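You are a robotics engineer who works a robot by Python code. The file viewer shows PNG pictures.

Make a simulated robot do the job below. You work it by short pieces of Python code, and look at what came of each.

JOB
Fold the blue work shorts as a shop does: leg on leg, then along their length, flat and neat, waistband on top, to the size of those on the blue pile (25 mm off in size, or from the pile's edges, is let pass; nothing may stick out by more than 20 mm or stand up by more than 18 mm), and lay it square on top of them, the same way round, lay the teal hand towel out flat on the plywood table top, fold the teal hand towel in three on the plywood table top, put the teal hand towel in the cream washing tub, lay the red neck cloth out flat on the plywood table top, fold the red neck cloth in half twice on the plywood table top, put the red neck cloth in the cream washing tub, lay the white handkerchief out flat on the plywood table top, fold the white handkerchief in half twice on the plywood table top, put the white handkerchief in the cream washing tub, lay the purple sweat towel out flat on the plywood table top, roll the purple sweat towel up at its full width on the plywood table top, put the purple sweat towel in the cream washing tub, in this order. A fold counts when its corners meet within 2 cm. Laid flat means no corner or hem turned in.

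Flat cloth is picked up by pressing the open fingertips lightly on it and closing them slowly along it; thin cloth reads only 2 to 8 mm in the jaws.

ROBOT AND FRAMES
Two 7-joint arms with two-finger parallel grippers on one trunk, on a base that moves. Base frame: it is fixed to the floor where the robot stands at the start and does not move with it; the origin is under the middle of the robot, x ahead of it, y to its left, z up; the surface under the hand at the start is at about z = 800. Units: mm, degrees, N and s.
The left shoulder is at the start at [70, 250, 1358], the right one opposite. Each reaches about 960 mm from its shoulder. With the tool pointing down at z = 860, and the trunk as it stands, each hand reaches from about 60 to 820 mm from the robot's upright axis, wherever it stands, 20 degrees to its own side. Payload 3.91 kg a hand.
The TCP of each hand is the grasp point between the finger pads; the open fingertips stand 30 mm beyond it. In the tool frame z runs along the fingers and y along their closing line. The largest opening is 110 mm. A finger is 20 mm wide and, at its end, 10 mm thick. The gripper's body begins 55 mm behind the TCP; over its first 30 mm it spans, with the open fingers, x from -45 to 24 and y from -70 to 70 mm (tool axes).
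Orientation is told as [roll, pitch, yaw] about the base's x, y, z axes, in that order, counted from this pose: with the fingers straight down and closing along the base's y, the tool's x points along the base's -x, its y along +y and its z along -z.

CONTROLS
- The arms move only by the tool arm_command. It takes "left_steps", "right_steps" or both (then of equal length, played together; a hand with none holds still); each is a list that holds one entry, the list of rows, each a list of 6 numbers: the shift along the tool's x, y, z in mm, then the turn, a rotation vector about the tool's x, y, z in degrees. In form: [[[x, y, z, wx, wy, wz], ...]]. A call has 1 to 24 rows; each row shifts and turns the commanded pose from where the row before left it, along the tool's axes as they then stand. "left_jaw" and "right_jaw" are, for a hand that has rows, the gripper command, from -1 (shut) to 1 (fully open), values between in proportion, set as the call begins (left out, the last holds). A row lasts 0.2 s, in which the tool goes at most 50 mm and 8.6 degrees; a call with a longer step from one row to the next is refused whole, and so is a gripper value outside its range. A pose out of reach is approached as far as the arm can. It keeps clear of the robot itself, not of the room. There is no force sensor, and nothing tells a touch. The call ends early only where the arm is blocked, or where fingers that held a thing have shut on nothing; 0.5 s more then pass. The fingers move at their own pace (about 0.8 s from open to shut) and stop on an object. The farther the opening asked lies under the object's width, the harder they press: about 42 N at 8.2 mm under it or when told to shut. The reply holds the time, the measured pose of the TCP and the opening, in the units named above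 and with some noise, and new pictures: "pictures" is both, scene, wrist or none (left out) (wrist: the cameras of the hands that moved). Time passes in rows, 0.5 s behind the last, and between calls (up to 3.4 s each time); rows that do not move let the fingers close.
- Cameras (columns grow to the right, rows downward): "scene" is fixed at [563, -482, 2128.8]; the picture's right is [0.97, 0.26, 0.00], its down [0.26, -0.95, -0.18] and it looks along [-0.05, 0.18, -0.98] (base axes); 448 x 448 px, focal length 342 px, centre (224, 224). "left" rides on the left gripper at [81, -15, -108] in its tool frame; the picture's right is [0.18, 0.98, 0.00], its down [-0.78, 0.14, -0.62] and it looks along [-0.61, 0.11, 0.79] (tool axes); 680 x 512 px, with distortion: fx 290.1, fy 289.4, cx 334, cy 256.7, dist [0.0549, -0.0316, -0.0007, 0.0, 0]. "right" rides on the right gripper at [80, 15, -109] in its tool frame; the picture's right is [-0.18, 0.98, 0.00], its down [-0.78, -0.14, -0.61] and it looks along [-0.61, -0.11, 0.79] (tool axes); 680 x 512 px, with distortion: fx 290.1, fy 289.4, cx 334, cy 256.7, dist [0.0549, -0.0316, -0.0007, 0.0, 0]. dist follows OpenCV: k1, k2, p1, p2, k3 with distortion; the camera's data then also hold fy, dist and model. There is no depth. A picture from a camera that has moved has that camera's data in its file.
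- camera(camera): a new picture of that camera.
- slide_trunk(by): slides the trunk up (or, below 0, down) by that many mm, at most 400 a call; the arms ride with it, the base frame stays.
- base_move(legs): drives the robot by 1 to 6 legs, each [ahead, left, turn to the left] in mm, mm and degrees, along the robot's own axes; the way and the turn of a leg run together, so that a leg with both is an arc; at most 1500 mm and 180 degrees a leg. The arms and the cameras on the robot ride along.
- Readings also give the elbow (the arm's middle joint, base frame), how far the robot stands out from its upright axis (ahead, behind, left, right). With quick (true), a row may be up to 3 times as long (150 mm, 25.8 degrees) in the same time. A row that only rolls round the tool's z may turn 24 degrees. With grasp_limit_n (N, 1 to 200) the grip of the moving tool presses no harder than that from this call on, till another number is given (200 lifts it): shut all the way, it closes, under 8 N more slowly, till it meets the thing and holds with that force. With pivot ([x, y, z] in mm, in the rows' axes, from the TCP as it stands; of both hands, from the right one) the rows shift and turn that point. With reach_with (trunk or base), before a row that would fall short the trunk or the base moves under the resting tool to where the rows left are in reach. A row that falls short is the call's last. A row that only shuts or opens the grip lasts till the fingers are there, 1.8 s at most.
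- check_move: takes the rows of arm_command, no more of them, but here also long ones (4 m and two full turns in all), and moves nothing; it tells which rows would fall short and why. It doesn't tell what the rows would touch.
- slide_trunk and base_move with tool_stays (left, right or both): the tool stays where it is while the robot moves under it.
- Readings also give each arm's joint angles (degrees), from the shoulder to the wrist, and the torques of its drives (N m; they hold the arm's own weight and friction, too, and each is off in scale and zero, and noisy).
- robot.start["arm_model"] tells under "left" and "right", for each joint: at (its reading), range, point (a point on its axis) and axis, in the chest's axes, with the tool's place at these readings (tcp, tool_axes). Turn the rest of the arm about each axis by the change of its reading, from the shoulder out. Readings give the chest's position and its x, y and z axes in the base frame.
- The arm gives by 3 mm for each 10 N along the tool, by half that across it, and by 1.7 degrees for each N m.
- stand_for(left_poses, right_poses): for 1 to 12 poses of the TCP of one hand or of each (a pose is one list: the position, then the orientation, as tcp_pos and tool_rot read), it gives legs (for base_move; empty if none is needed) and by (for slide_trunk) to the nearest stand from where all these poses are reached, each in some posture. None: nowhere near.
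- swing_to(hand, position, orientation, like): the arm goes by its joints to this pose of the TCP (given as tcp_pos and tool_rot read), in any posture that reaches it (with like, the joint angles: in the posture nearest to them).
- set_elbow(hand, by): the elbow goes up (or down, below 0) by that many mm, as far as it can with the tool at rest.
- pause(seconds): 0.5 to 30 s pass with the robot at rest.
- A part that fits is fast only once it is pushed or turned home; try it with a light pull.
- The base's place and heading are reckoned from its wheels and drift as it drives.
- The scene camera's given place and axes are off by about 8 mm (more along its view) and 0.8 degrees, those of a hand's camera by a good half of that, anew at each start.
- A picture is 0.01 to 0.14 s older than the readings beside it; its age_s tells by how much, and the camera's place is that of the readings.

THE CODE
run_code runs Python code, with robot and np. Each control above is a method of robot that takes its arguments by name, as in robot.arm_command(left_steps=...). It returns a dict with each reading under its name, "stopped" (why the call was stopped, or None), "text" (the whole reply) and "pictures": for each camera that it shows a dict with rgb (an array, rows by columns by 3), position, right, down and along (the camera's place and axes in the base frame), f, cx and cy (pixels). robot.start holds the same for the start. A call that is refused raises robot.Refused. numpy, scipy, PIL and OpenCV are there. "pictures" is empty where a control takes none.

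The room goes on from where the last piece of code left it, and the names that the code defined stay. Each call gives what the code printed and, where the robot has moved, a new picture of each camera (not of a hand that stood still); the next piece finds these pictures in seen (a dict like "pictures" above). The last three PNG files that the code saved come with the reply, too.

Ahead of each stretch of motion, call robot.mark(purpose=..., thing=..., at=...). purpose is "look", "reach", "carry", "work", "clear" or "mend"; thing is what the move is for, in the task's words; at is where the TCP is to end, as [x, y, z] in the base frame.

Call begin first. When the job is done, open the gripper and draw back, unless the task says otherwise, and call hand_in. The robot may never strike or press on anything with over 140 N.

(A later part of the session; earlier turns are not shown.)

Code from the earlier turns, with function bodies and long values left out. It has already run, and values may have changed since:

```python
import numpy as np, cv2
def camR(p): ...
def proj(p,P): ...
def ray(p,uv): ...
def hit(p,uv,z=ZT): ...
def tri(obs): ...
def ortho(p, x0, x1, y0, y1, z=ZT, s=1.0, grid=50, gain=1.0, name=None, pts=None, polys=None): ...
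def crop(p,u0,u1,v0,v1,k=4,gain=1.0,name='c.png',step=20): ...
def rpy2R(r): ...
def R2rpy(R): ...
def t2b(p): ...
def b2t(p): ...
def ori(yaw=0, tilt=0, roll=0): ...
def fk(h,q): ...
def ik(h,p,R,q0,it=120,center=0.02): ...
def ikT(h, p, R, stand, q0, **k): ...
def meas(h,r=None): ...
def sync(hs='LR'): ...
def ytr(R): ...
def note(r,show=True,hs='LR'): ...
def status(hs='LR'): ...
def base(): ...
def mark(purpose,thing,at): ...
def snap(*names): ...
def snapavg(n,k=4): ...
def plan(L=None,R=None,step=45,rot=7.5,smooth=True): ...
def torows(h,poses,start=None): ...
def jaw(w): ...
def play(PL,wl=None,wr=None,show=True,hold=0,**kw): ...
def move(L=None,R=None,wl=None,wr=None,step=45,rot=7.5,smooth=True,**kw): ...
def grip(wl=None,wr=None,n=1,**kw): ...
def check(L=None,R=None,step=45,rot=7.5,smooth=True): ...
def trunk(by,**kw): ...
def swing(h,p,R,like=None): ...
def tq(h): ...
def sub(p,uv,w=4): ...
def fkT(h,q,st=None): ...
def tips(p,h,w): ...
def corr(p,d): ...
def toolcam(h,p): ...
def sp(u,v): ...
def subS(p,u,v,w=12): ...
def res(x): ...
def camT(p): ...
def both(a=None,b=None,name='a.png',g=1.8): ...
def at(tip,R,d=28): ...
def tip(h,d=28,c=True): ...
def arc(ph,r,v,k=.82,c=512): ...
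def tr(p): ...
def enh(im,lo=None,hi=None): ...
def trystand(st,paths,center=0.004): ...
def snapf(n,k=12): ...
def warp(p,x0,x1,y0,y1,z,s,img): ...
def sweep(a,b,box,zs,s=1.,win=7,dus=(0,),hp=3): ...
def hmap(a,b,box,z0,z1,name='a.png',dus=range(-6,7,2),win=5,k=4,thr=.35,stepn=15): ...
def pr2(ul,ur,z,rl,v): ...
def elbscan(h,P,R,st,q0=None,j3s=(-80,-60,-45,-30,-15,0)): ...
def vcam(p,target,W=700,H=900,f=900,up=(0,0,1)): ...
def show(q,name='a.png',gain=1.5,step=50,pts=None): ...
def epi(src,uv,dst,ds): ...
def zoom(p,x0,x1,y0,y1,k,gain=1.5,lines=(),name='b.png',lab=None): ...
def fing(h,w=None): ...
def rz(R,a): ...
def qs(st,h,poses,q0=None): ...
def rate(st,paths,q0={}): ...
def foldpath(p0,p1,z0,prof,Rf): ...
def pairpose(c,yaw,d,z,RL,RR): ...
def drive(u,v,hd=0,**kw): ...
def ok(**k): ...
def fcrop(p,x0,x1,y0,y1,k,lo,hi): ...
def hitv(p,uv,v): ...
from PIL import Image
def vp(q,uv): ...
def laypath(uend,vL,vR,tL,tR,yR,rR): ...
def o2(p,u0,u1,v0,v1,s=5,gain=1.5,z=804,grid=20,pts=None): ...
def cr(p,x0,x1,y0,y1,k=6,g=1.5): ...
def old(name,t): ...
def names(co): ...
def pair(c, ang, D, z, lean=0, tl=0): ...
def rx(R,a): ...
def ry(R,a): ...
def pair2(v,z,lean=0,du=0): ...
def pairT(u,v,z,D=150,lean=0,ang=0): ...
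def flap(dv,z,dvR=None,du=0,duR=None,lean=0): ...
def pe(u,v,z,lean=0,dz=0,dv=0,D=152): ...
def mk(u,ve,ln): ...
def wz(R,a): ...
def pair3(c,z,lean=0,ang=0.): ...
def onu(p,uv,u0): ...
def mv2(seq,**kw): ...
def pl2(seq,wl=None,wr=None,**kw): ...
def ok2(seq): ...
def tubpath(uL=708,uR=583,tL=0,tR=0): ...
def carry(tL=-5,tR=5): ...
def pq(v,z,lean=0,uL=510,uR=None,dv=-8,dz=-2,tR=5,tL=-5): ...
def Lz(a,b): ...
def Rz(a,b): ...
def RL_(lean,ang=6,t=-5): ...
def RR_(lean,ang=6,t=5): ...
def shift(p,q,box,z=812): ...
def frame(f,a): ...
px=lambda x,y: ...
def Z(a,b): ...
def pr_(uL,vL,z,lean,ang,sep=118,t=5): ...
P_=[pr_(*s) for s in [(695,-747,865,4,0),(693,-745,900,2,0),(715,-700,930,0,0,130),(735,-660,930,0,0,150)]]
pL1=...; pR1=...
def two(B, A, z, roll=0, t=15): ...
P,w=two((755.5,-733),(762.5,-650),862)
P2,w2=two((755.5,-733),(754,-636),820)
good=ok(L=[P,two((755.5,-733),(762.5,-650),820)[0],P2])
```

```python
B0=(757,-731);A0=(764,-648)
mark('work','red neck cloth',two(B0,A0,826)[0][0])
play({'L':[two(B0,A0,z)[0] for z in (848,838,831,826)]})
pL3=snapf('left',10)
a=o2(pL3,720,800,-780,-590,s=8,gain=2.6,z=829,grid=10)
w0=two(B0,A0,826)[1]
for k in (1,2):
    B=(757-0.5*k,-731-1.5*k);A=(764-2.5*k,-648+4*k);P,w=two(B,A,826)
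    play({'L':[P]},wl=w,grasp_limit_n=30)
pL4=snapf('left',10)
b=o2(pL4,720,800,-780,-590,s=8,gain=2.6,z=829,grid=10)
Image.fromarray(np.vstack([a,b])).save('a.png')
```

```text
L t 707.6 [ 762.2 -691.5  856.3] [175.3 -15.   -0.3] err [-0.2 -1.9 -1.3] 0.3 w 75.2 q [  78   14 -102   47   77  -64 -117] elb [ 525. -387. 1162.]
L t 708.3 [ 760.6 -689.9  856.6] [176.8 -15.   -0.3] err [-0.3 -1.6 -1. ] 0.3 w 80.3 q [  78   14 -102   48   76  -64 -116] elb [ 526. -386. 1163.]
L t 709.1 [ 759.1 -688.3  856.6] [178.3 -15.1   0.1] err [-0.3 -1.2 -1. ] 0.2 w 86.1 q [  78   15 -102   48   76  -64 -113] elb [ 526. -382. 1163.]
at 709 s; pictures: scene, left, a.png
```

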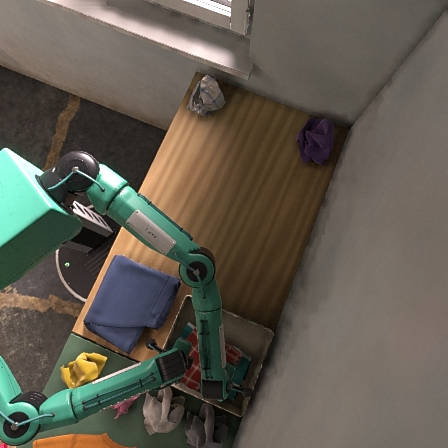

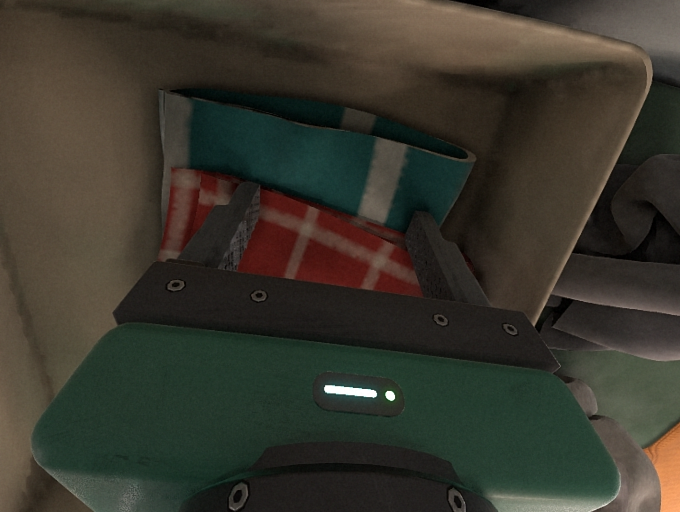

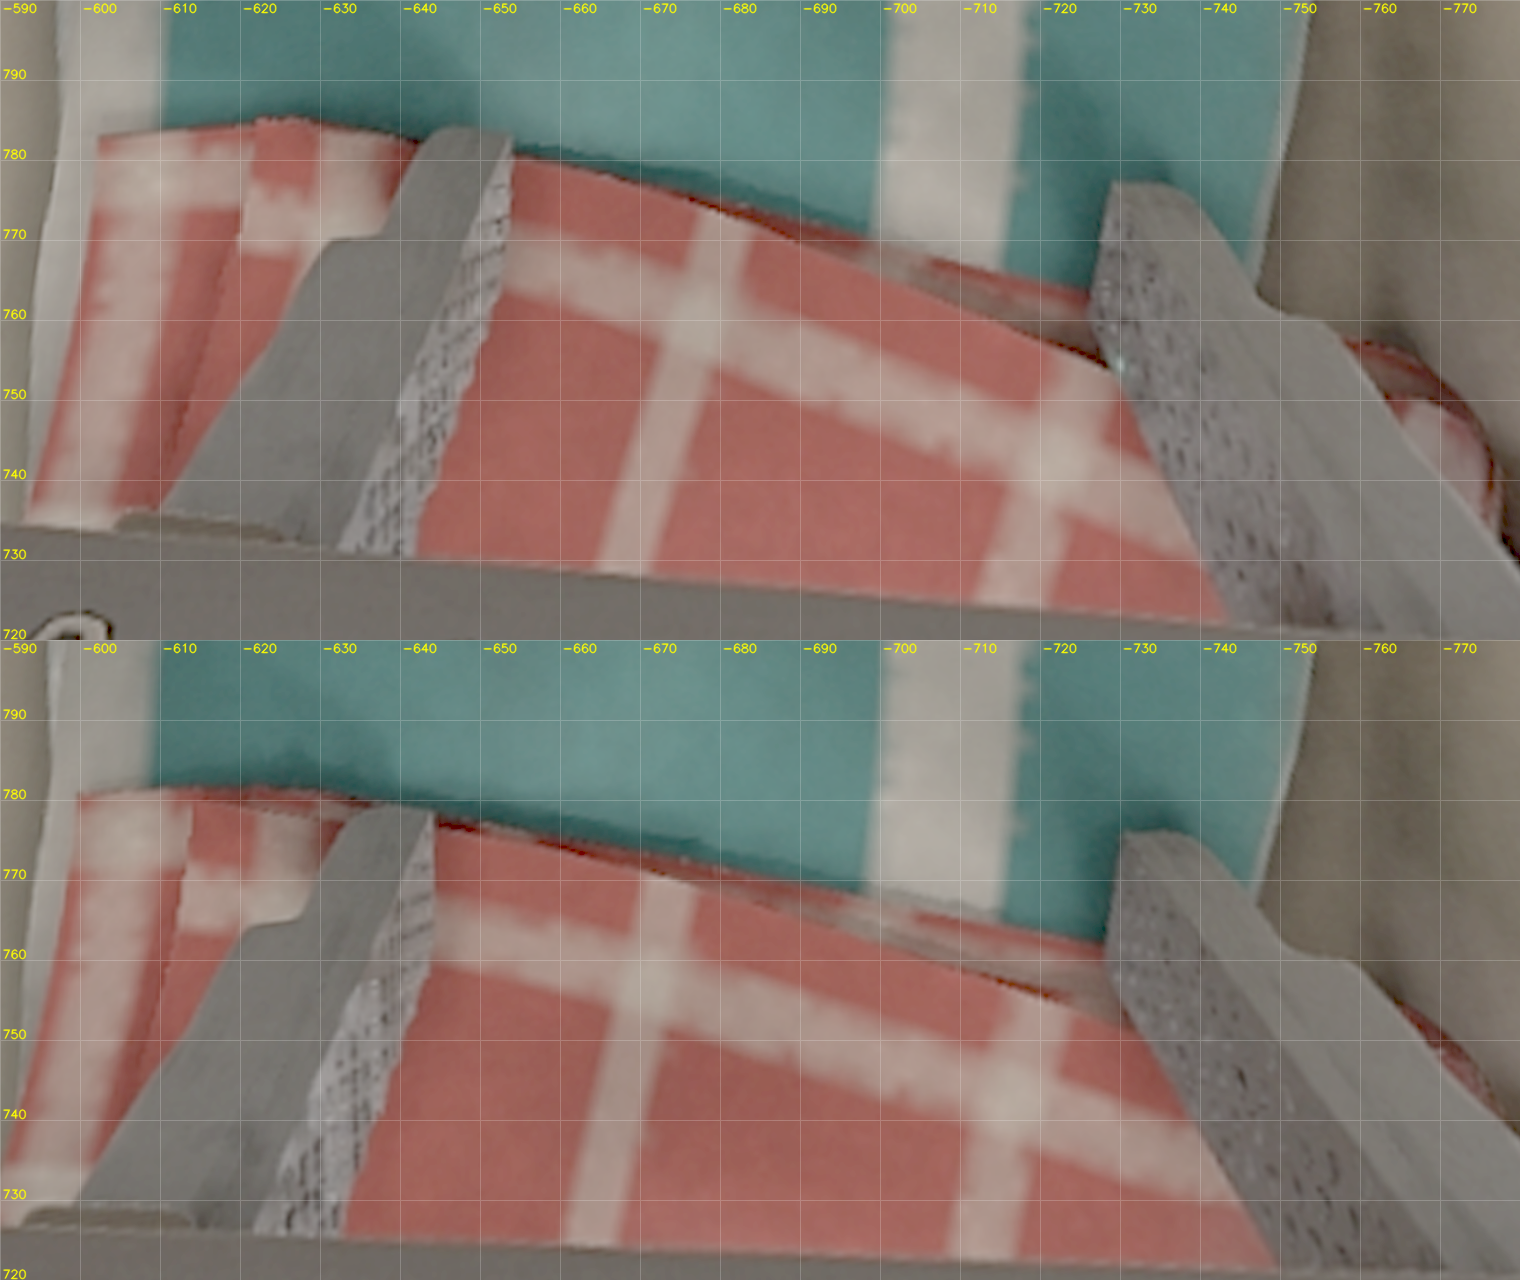

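```python
B=(756,-735);A=(758,-635);P,w=two(B,A,826)
play({'L':[P]},wl=w,grasp_limit_n=30)
mark('clear','red neck cloth',at((735,-660,930),RL_(0,0,-8))[0])
move(L=[two(B,A,845)[0],at((750,-675,890),RL_(0,0,-12)),at((735,-660,930),RL_(0,0,-8))],step=22)
pL5=snapf('left',14)
Image.fromarray(cr(pL5,240,500,60,250,6,2.6)).save('b.png')
a=o2(pL5,710,800,-790,-590,s=8,gain=2.4,z=832,grid=10)
```

```text
L t 709.8 [ 758.7 -686.4  856.3] [178.8 -15.1   0.1] err [-0.2 -1.4 -1.3] 0.2 w 92.2 q [  78   15 -102   49   76  -64 -113] elb [ 527. -380. 1163.]
L t 711.4 [ 730.4 -660.9  956.1] [-180.    -8.1   -0.1] err [-0.7 -0.9 -1.6] 0.1 w 92.2 q [  86   23  -98   63   83  -76 -110] elb [ 545. -329. 1217.]
at 711 s; pictures: scene, left, b.png, a.png
```

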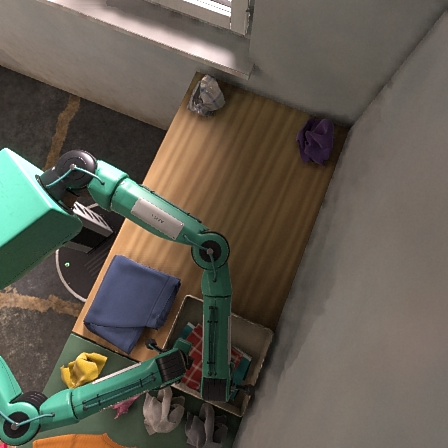

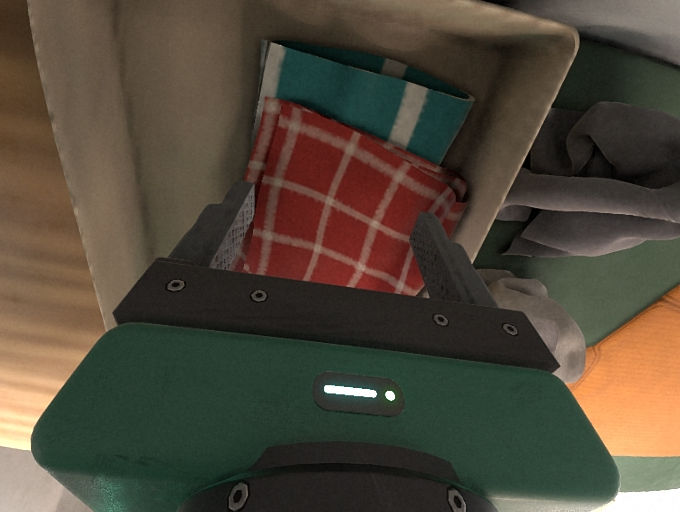

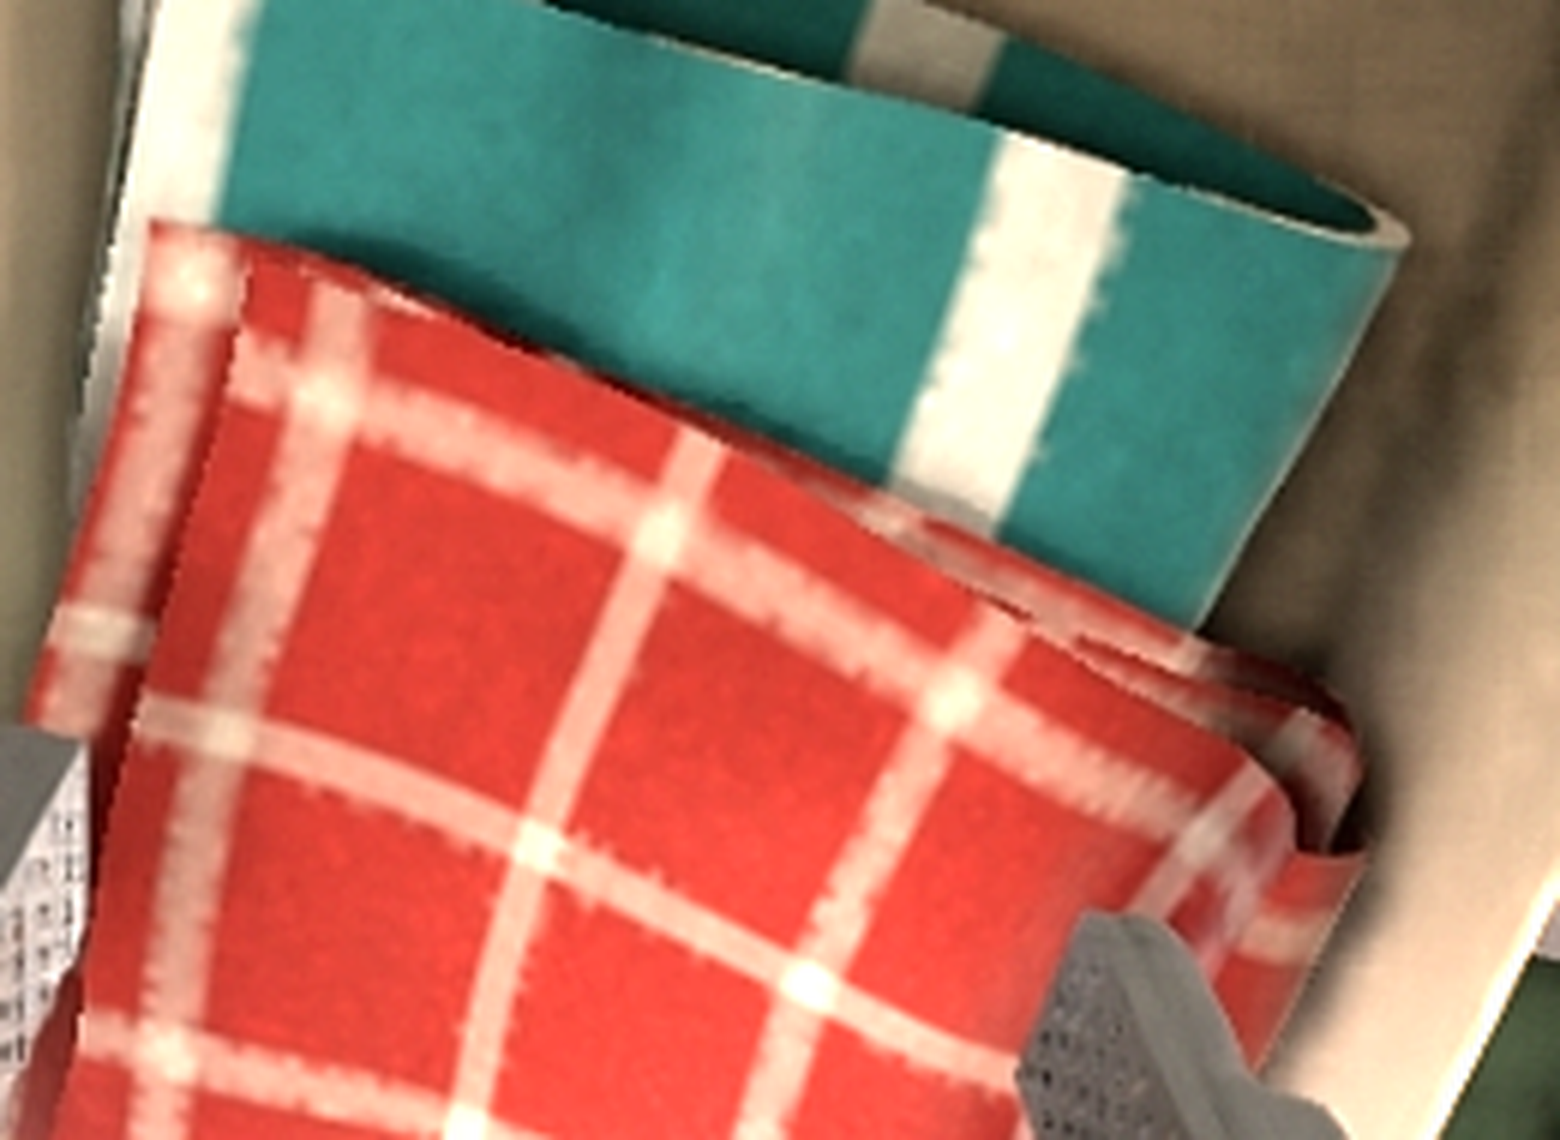

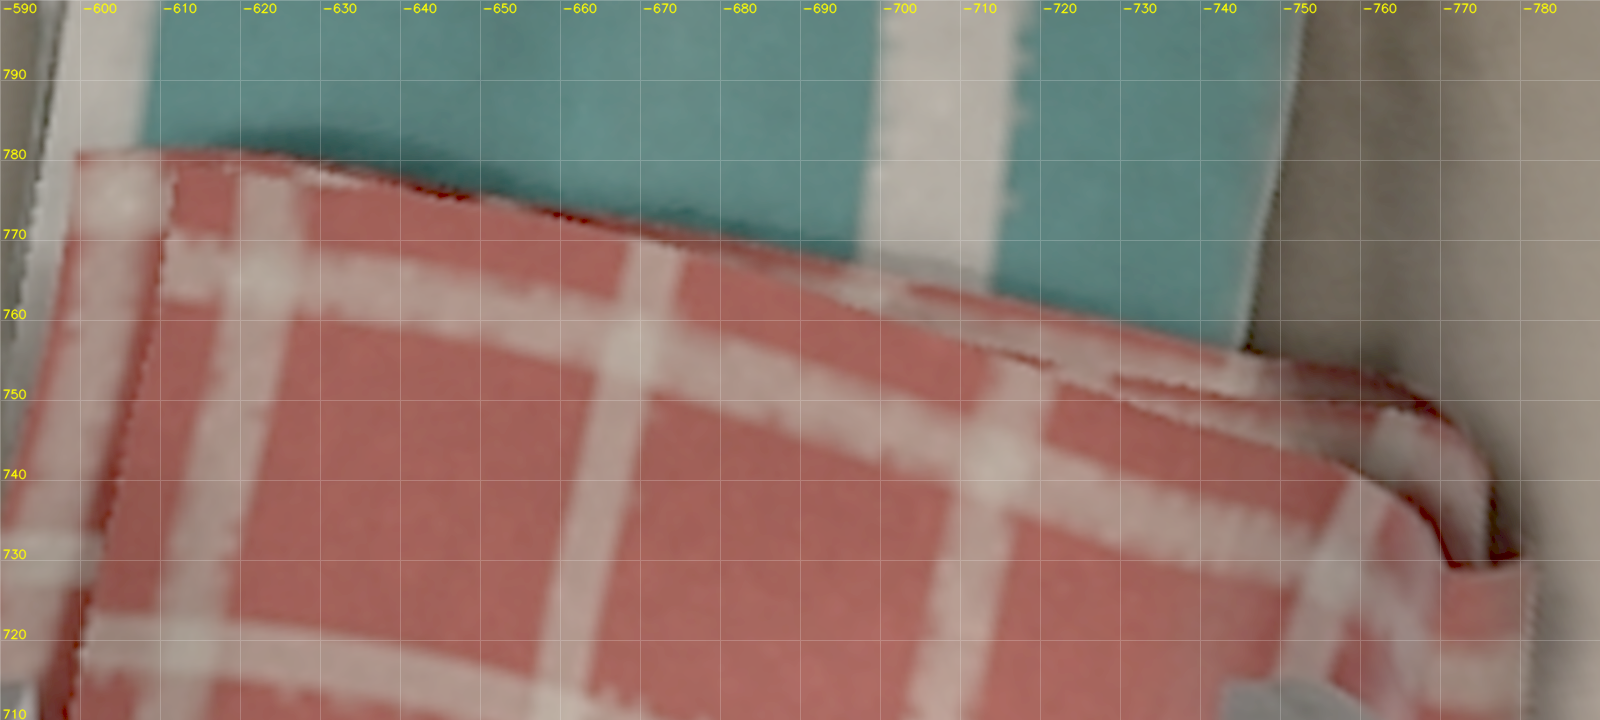

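```python
def one(C,z,ang=-8,t=15):
    R_=wz(ori(-180,-t,0),ang);c=np.array([*C,z]);return (c-30*R_[:,2]+10*R_[:,0],R_)
mark('work','red neck cloth',one((752,-635),826)[0])
move(L=[one((755,-642),880),one((761,-636),846)],wl=0,step=30,grasp_limit_n=200)
play({'L':[one((761,-636),z) for z in (838,831,826)]+[one((761-d,-636+0.1*d),826) for d in (0,3,6,9)]+[one((752,-635),832),one((752,-635),846)]})
pL5=snapf('left',14)
a=o2(pL5,740,800,-690,-590,s=14,gain=2.6,z=832,grid=10)
```

```text
L t 712.8 [ 762.4 -637.4  876. ] [171.9 -14.9  -0.3] err [-0.5 -1.2 -1.6] 0.3 w 0.0 q [  80   24 -102   60   76  -64 -118] elb [ 542. -320. 1180.]
L t 715.1 [ 753.7 -635.7  876.3] [171.9 -14.9  -0.3] err [-0.2 -0.4 -1.3] 0.3 w 0.0 q [  80   25 -102   63   74  -65 -116] elb [ 542. -313. 1179.]
at 715 s; pictures: scene, left, a.png
```

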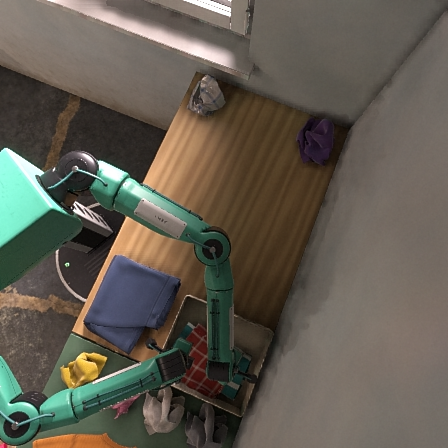

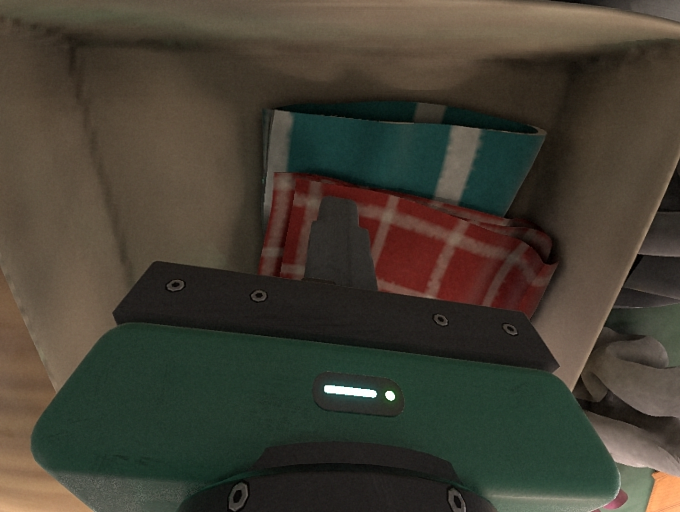

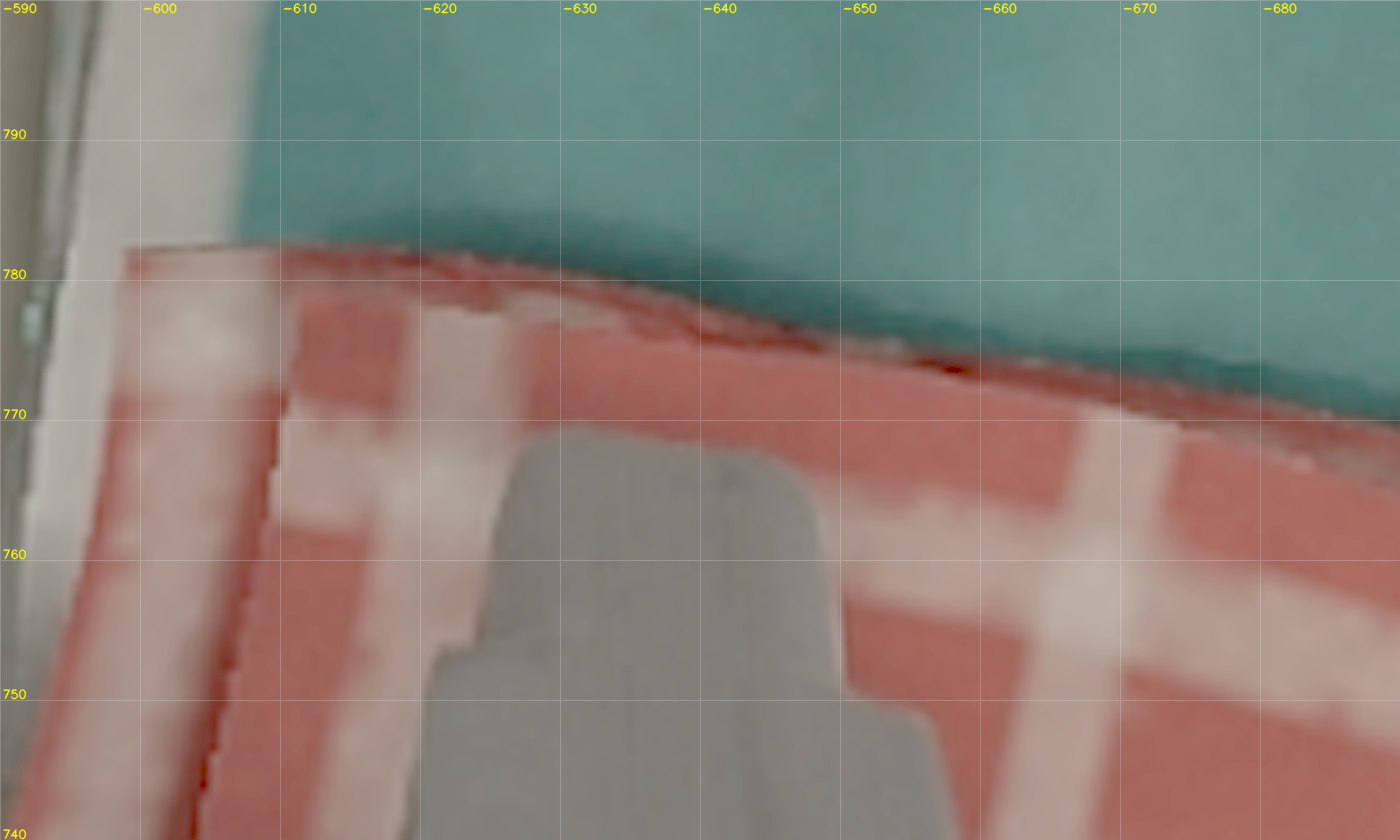

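```python
play({'L':[one((752,-632),z) for z in (836,830,826.5)]+[one((752-d,-632+0.15*d),826.5) for d in (0,4,8,12,16)]})
pL5=snapf('left',14)
a=o2(pL5,730,820,-700,-580,s=11,gain=2.6,z=830,grid=10)
```

```text
L t 717.0 [ 737.7 -630.7  856.7] [171.9 -15.   -0.3] err [-0.1 -0.8 -1.4] 0.3 w 0.0 q [  79   26 -103   66   73  -63 -113] elb [ 542. -307. 1174.]
at 717 s; pictures: scene, left, a.png
```

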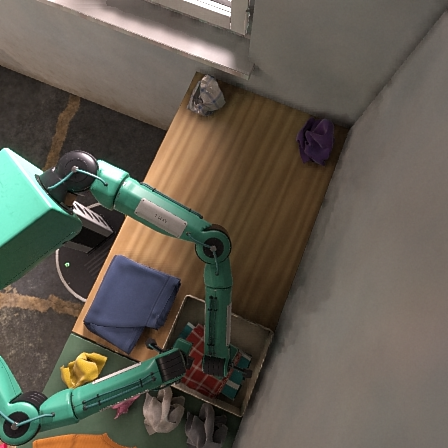

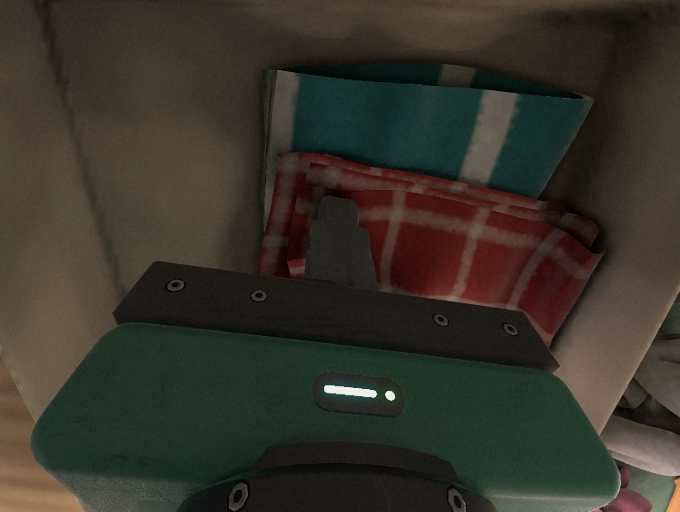

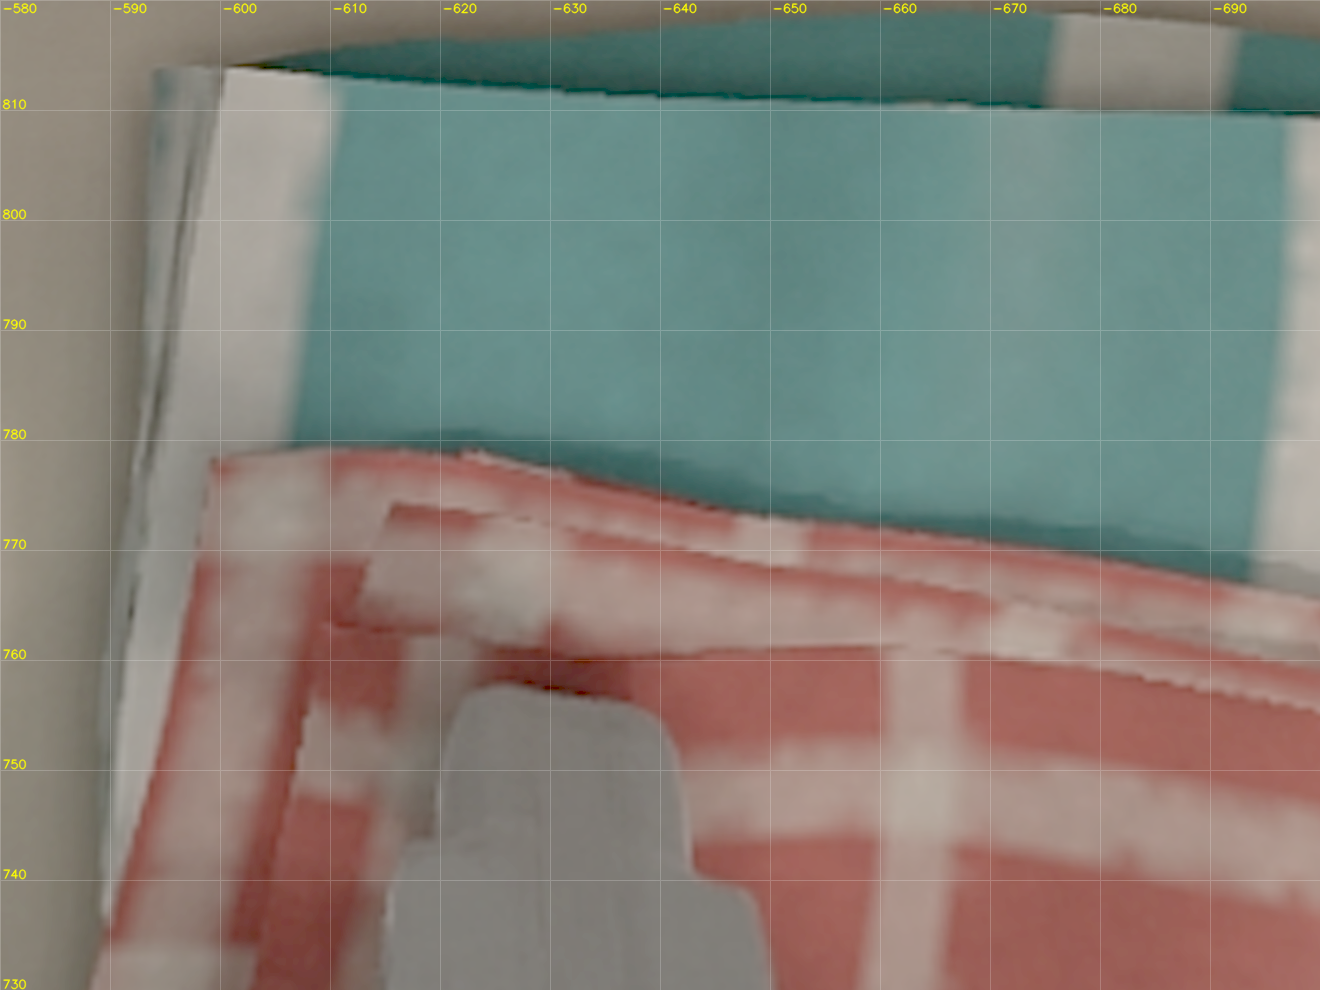

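```python
mark('reach','red neck cloth',one((755,-715),848,-13)[0])
move(L=[one((736,-629.5),836),one((738,-634),850),one((748,-680),858,-11)],step=16)
pL5=snapf('left',16)
a=o2(pL5,730,800,-780,-590,s=8,gain=2.6,z=831,grid=10)
```

```text
L t 718.7 [ 750.1 -681.9  888.1] [169.4 -14.6  -0.2] err [ 0.3 -1.6 -1.5] 0.6 w 0.0 q [  80   19 -100   57   76  -66 -120] elb [ 537. -354. 1180.]
at 719 s; pictures: scene, left, a.png
```

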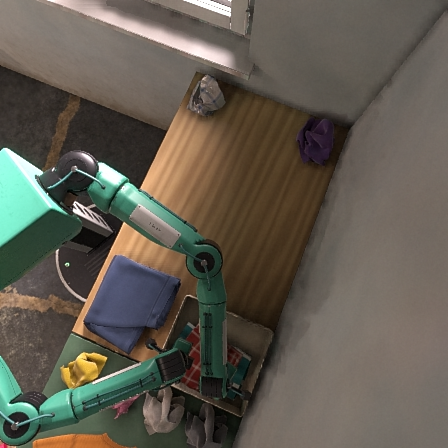

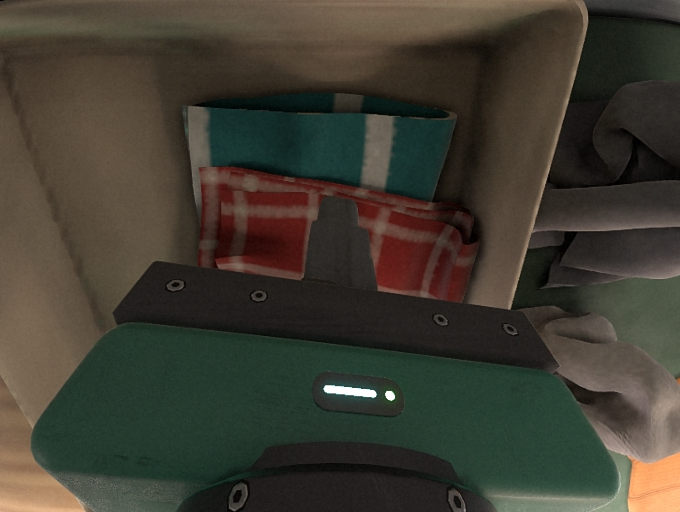

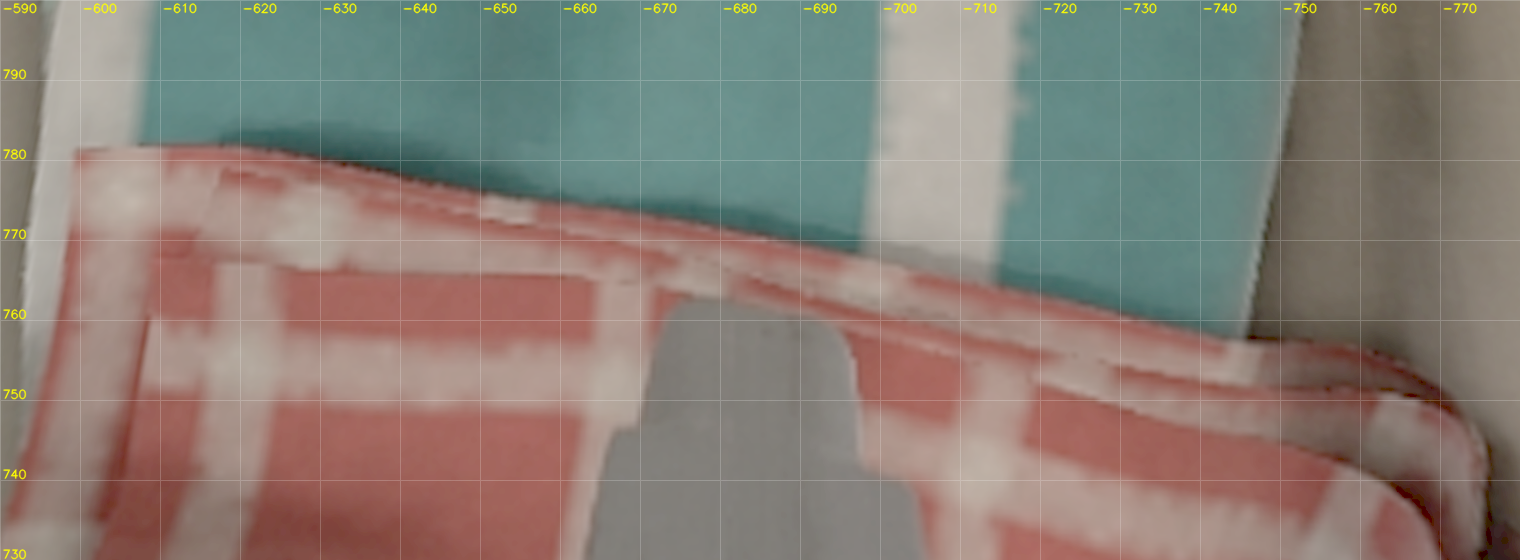

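```python
mark('work','red neck cloth',one((760,-719),825,-12)[0])
e=np.array([-0.2,-0.98]);C0=np.array([763.2,-704.])
play({'L':[one((760,-698),846,-12)]+[one(C0,z,-12) for z in (836,830,825)]+[one(C0+d*e,825,-12) for d in (0,4,8,11,14)]})
pL6=snapf('left',16)
a=o2(pL6,730,820,-780,-590,s=8,gain=2.6,z=831,grid=10)
```

```text
L t 720.7 [ 761.8 -719.9  855.2] [168.  -14.9  -0. ] err [-0.5 -1.8 -1.4] 0.1 w 0.0 q [  77   10 -100   41   78  -62 -127] elb [ 514. -413. 1156.]
at 721 s; pictures: scene, left, a.png
```

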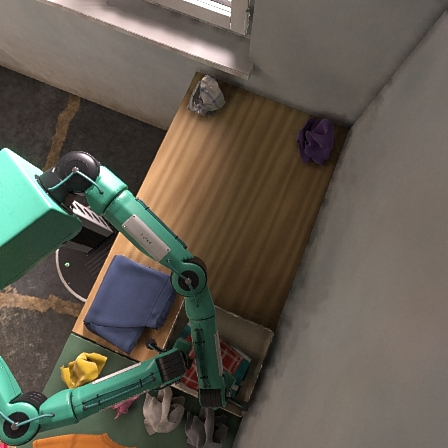

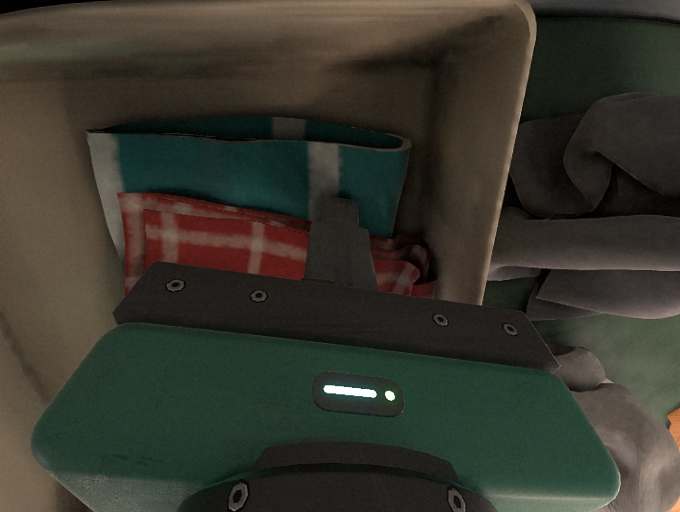

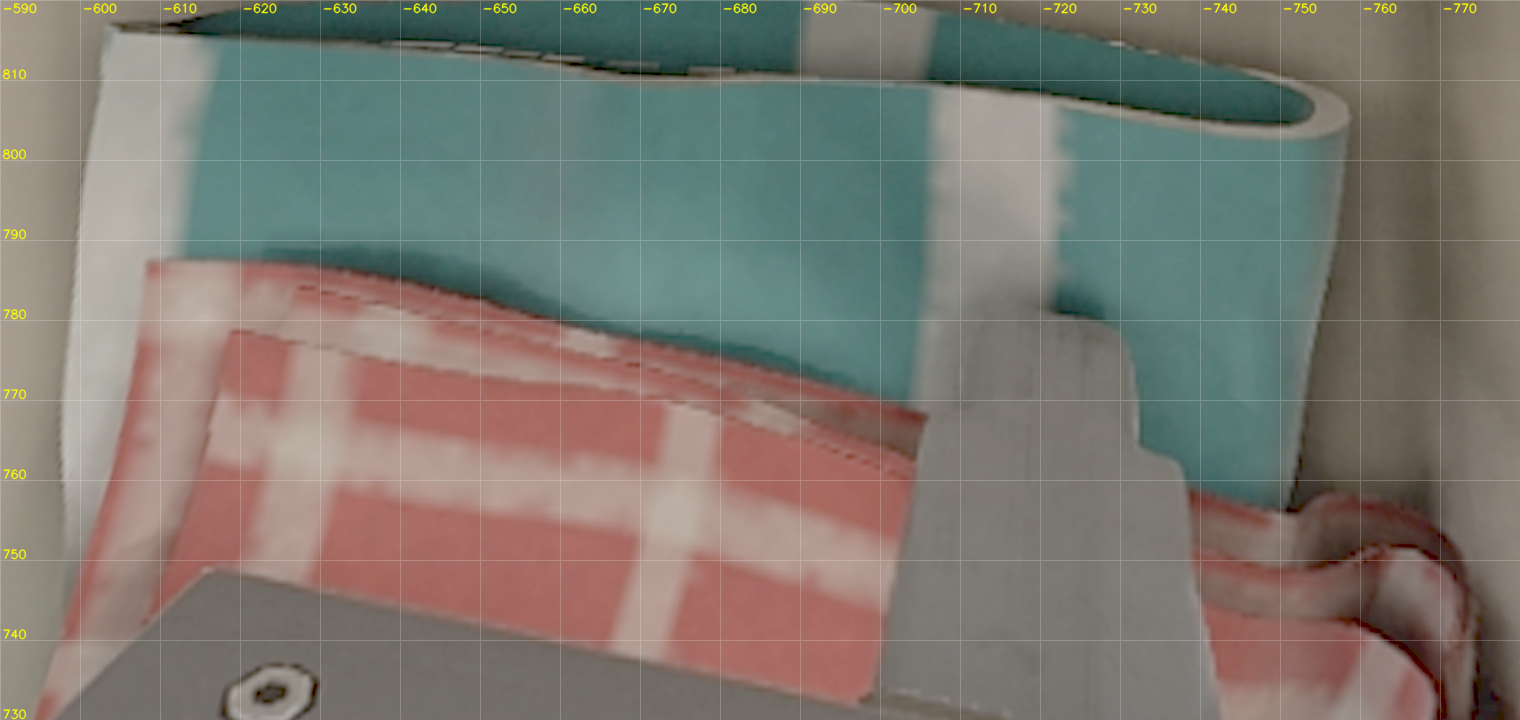

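```python
Cn=C0+14*e
move(L=[one(Cn,836,-12),one(Cn+[-3,6],852,-12),one((748,-680),858,-11)],step=16)
pL7=snapf('left',16)
a=o2(pL5,730,830,-780,-580,s=7,gain=2.6,z=831,grid=10);b=o2(pL7,730,830,-780,-580,s=7,gain=2.6,z=831,grid=10)
Image.fromarray(np.vstack([a,b])).save('a.png')
```

```text
L t 722.0 [ 749.4 -681.3  888.1] [168.8 -15.1   0.1] err [-0.4 -0.9 -1.5] 0.3 w 0.0 q [  80   19 -100   57   75  -65 -120] elb [ 537. -351. 1180.]
at 722 s; pictures: scene, left, a.png
```

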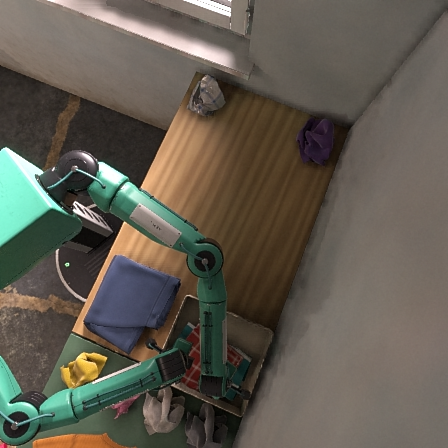

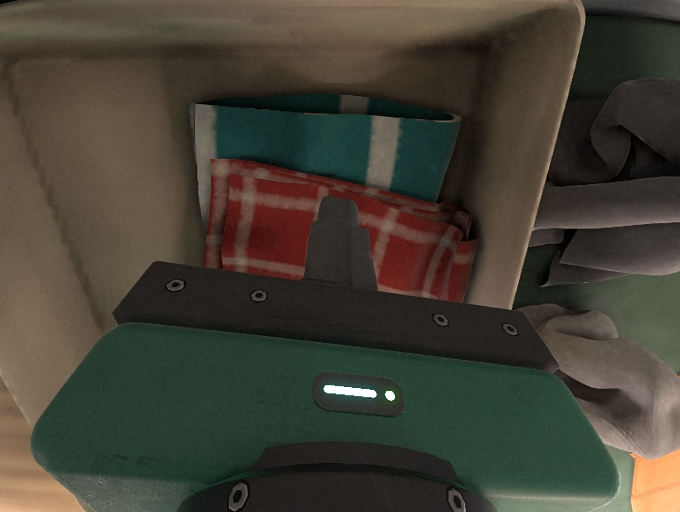

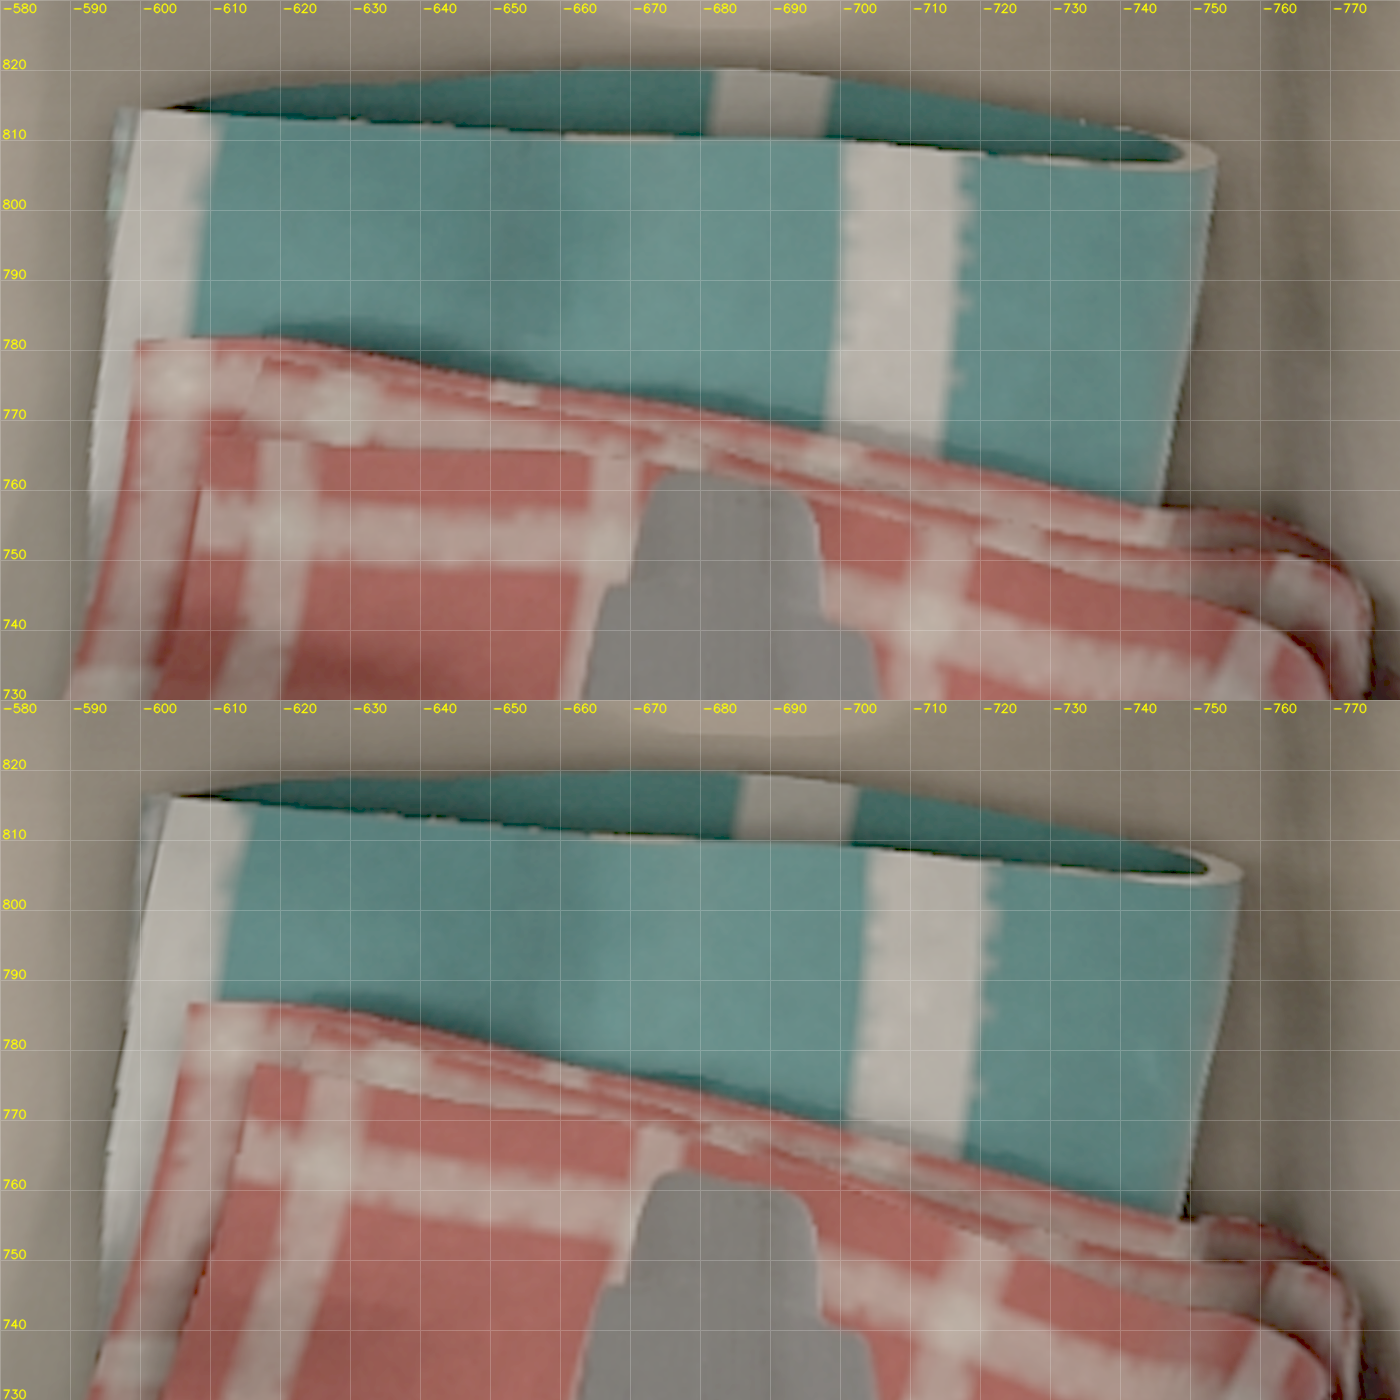

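```python
pa=old('left',717);print(pa['t'])
def cz(p,x0,x1,y0,y1,k,g):
    im=np.clip(p['f32'][y0:y1,x0:x1]*g,0,255).astype(np.uint8);return np.array(Image.fromarray(im).resize(((x1-x0)*k,(y1-y0)*k),Image.BICUBIC))
pb=old('left',715)
Image.fromarray(np.vstack([cz(pa,268,378,142,182,14,3),cz(pb,268,378,160,200,14,3)])).save('a.png')
```

```text
717.0
at 722 s; pictures: a.png
```

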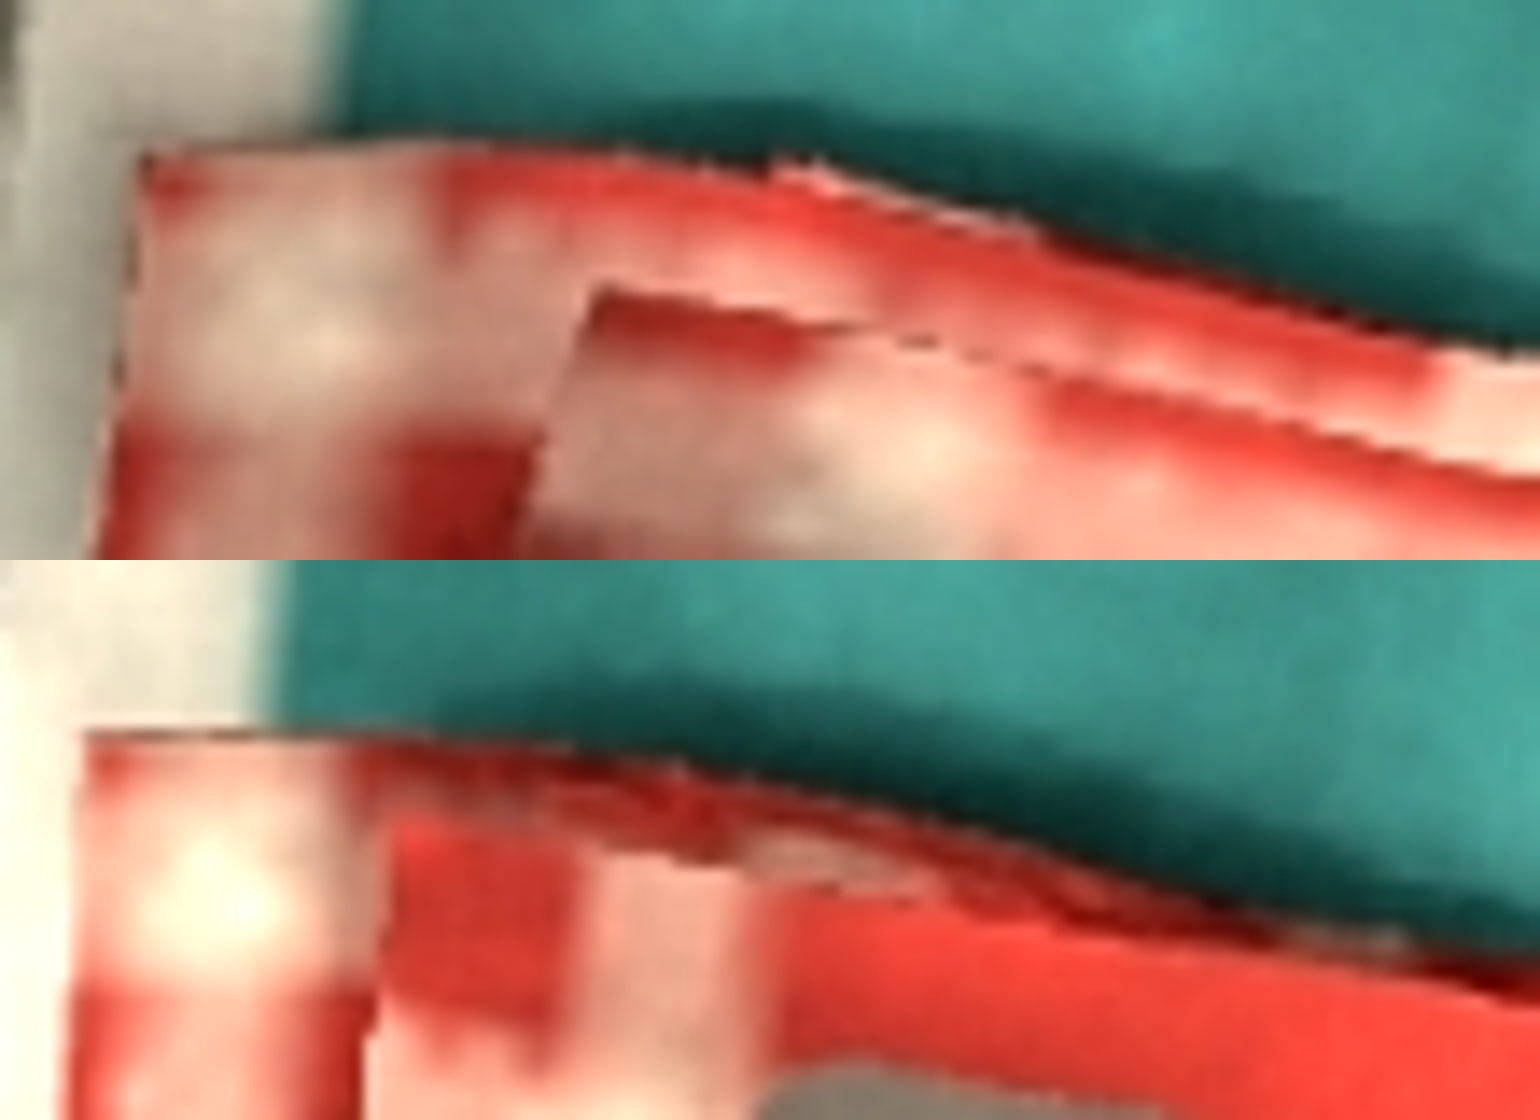

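```python
Lp=[at((690,-752,895),RL_(0,-8,-5))];Rp=[at((580,-738,895),RR_(0,-10,5))]
good=ok(L=Lp,R=Rp)
if good:
    mark('mend','red neck cloth',Lp[0][0])
    move(L=Lp,R=Rp,wl=24,wr=30,step=30)
    pL8=snapf('left',10);pR8=snapf('right',10)
    Image.fromarray(np.vstack([cr(pL8,200,480,90,270,5,2.6),cr(pR8,200,480,90,270,5,1.7)])).save('b.png')
    a=o2(pL8,520,790,-800,-690,s=3.5,gain=2.4,z=845);b=o2(pR8,520,790,-800,-690,s=3.5,gain=1.7,z=845);c=o2(pL1,520,790,-800,-690,s=3.5,gain=2.0,z=845);d=o2(pR1,520,790,-800,-690,s=3.5,gain=1.6,z=845)
    Image.fromarray(np.hstack([a,b,c,d])).save('a.png')
```

```text
3 rows: every row is in reach
L t 723.3 [ 687.1 -753.3  920.8] [172.1  -4.9   0. ] err [-0.5 -1.6 -2.1] 0.1 w 24.0 q [  81   10  -96   51   84  -76 -118] elb [ 520. -417. 1189.]
R t 723.3 [ 577.9 -737.9  922. ] [-9.7  4.9  0.2] err [ 0.3 -0.3 -0.9] 0.4 w 30.4 q [ 81   7 -98  70  81 -75  46] elb [ 252. -930. 1189.]
at 723 s; pictures: scene, right, left, b.png, a.png
```

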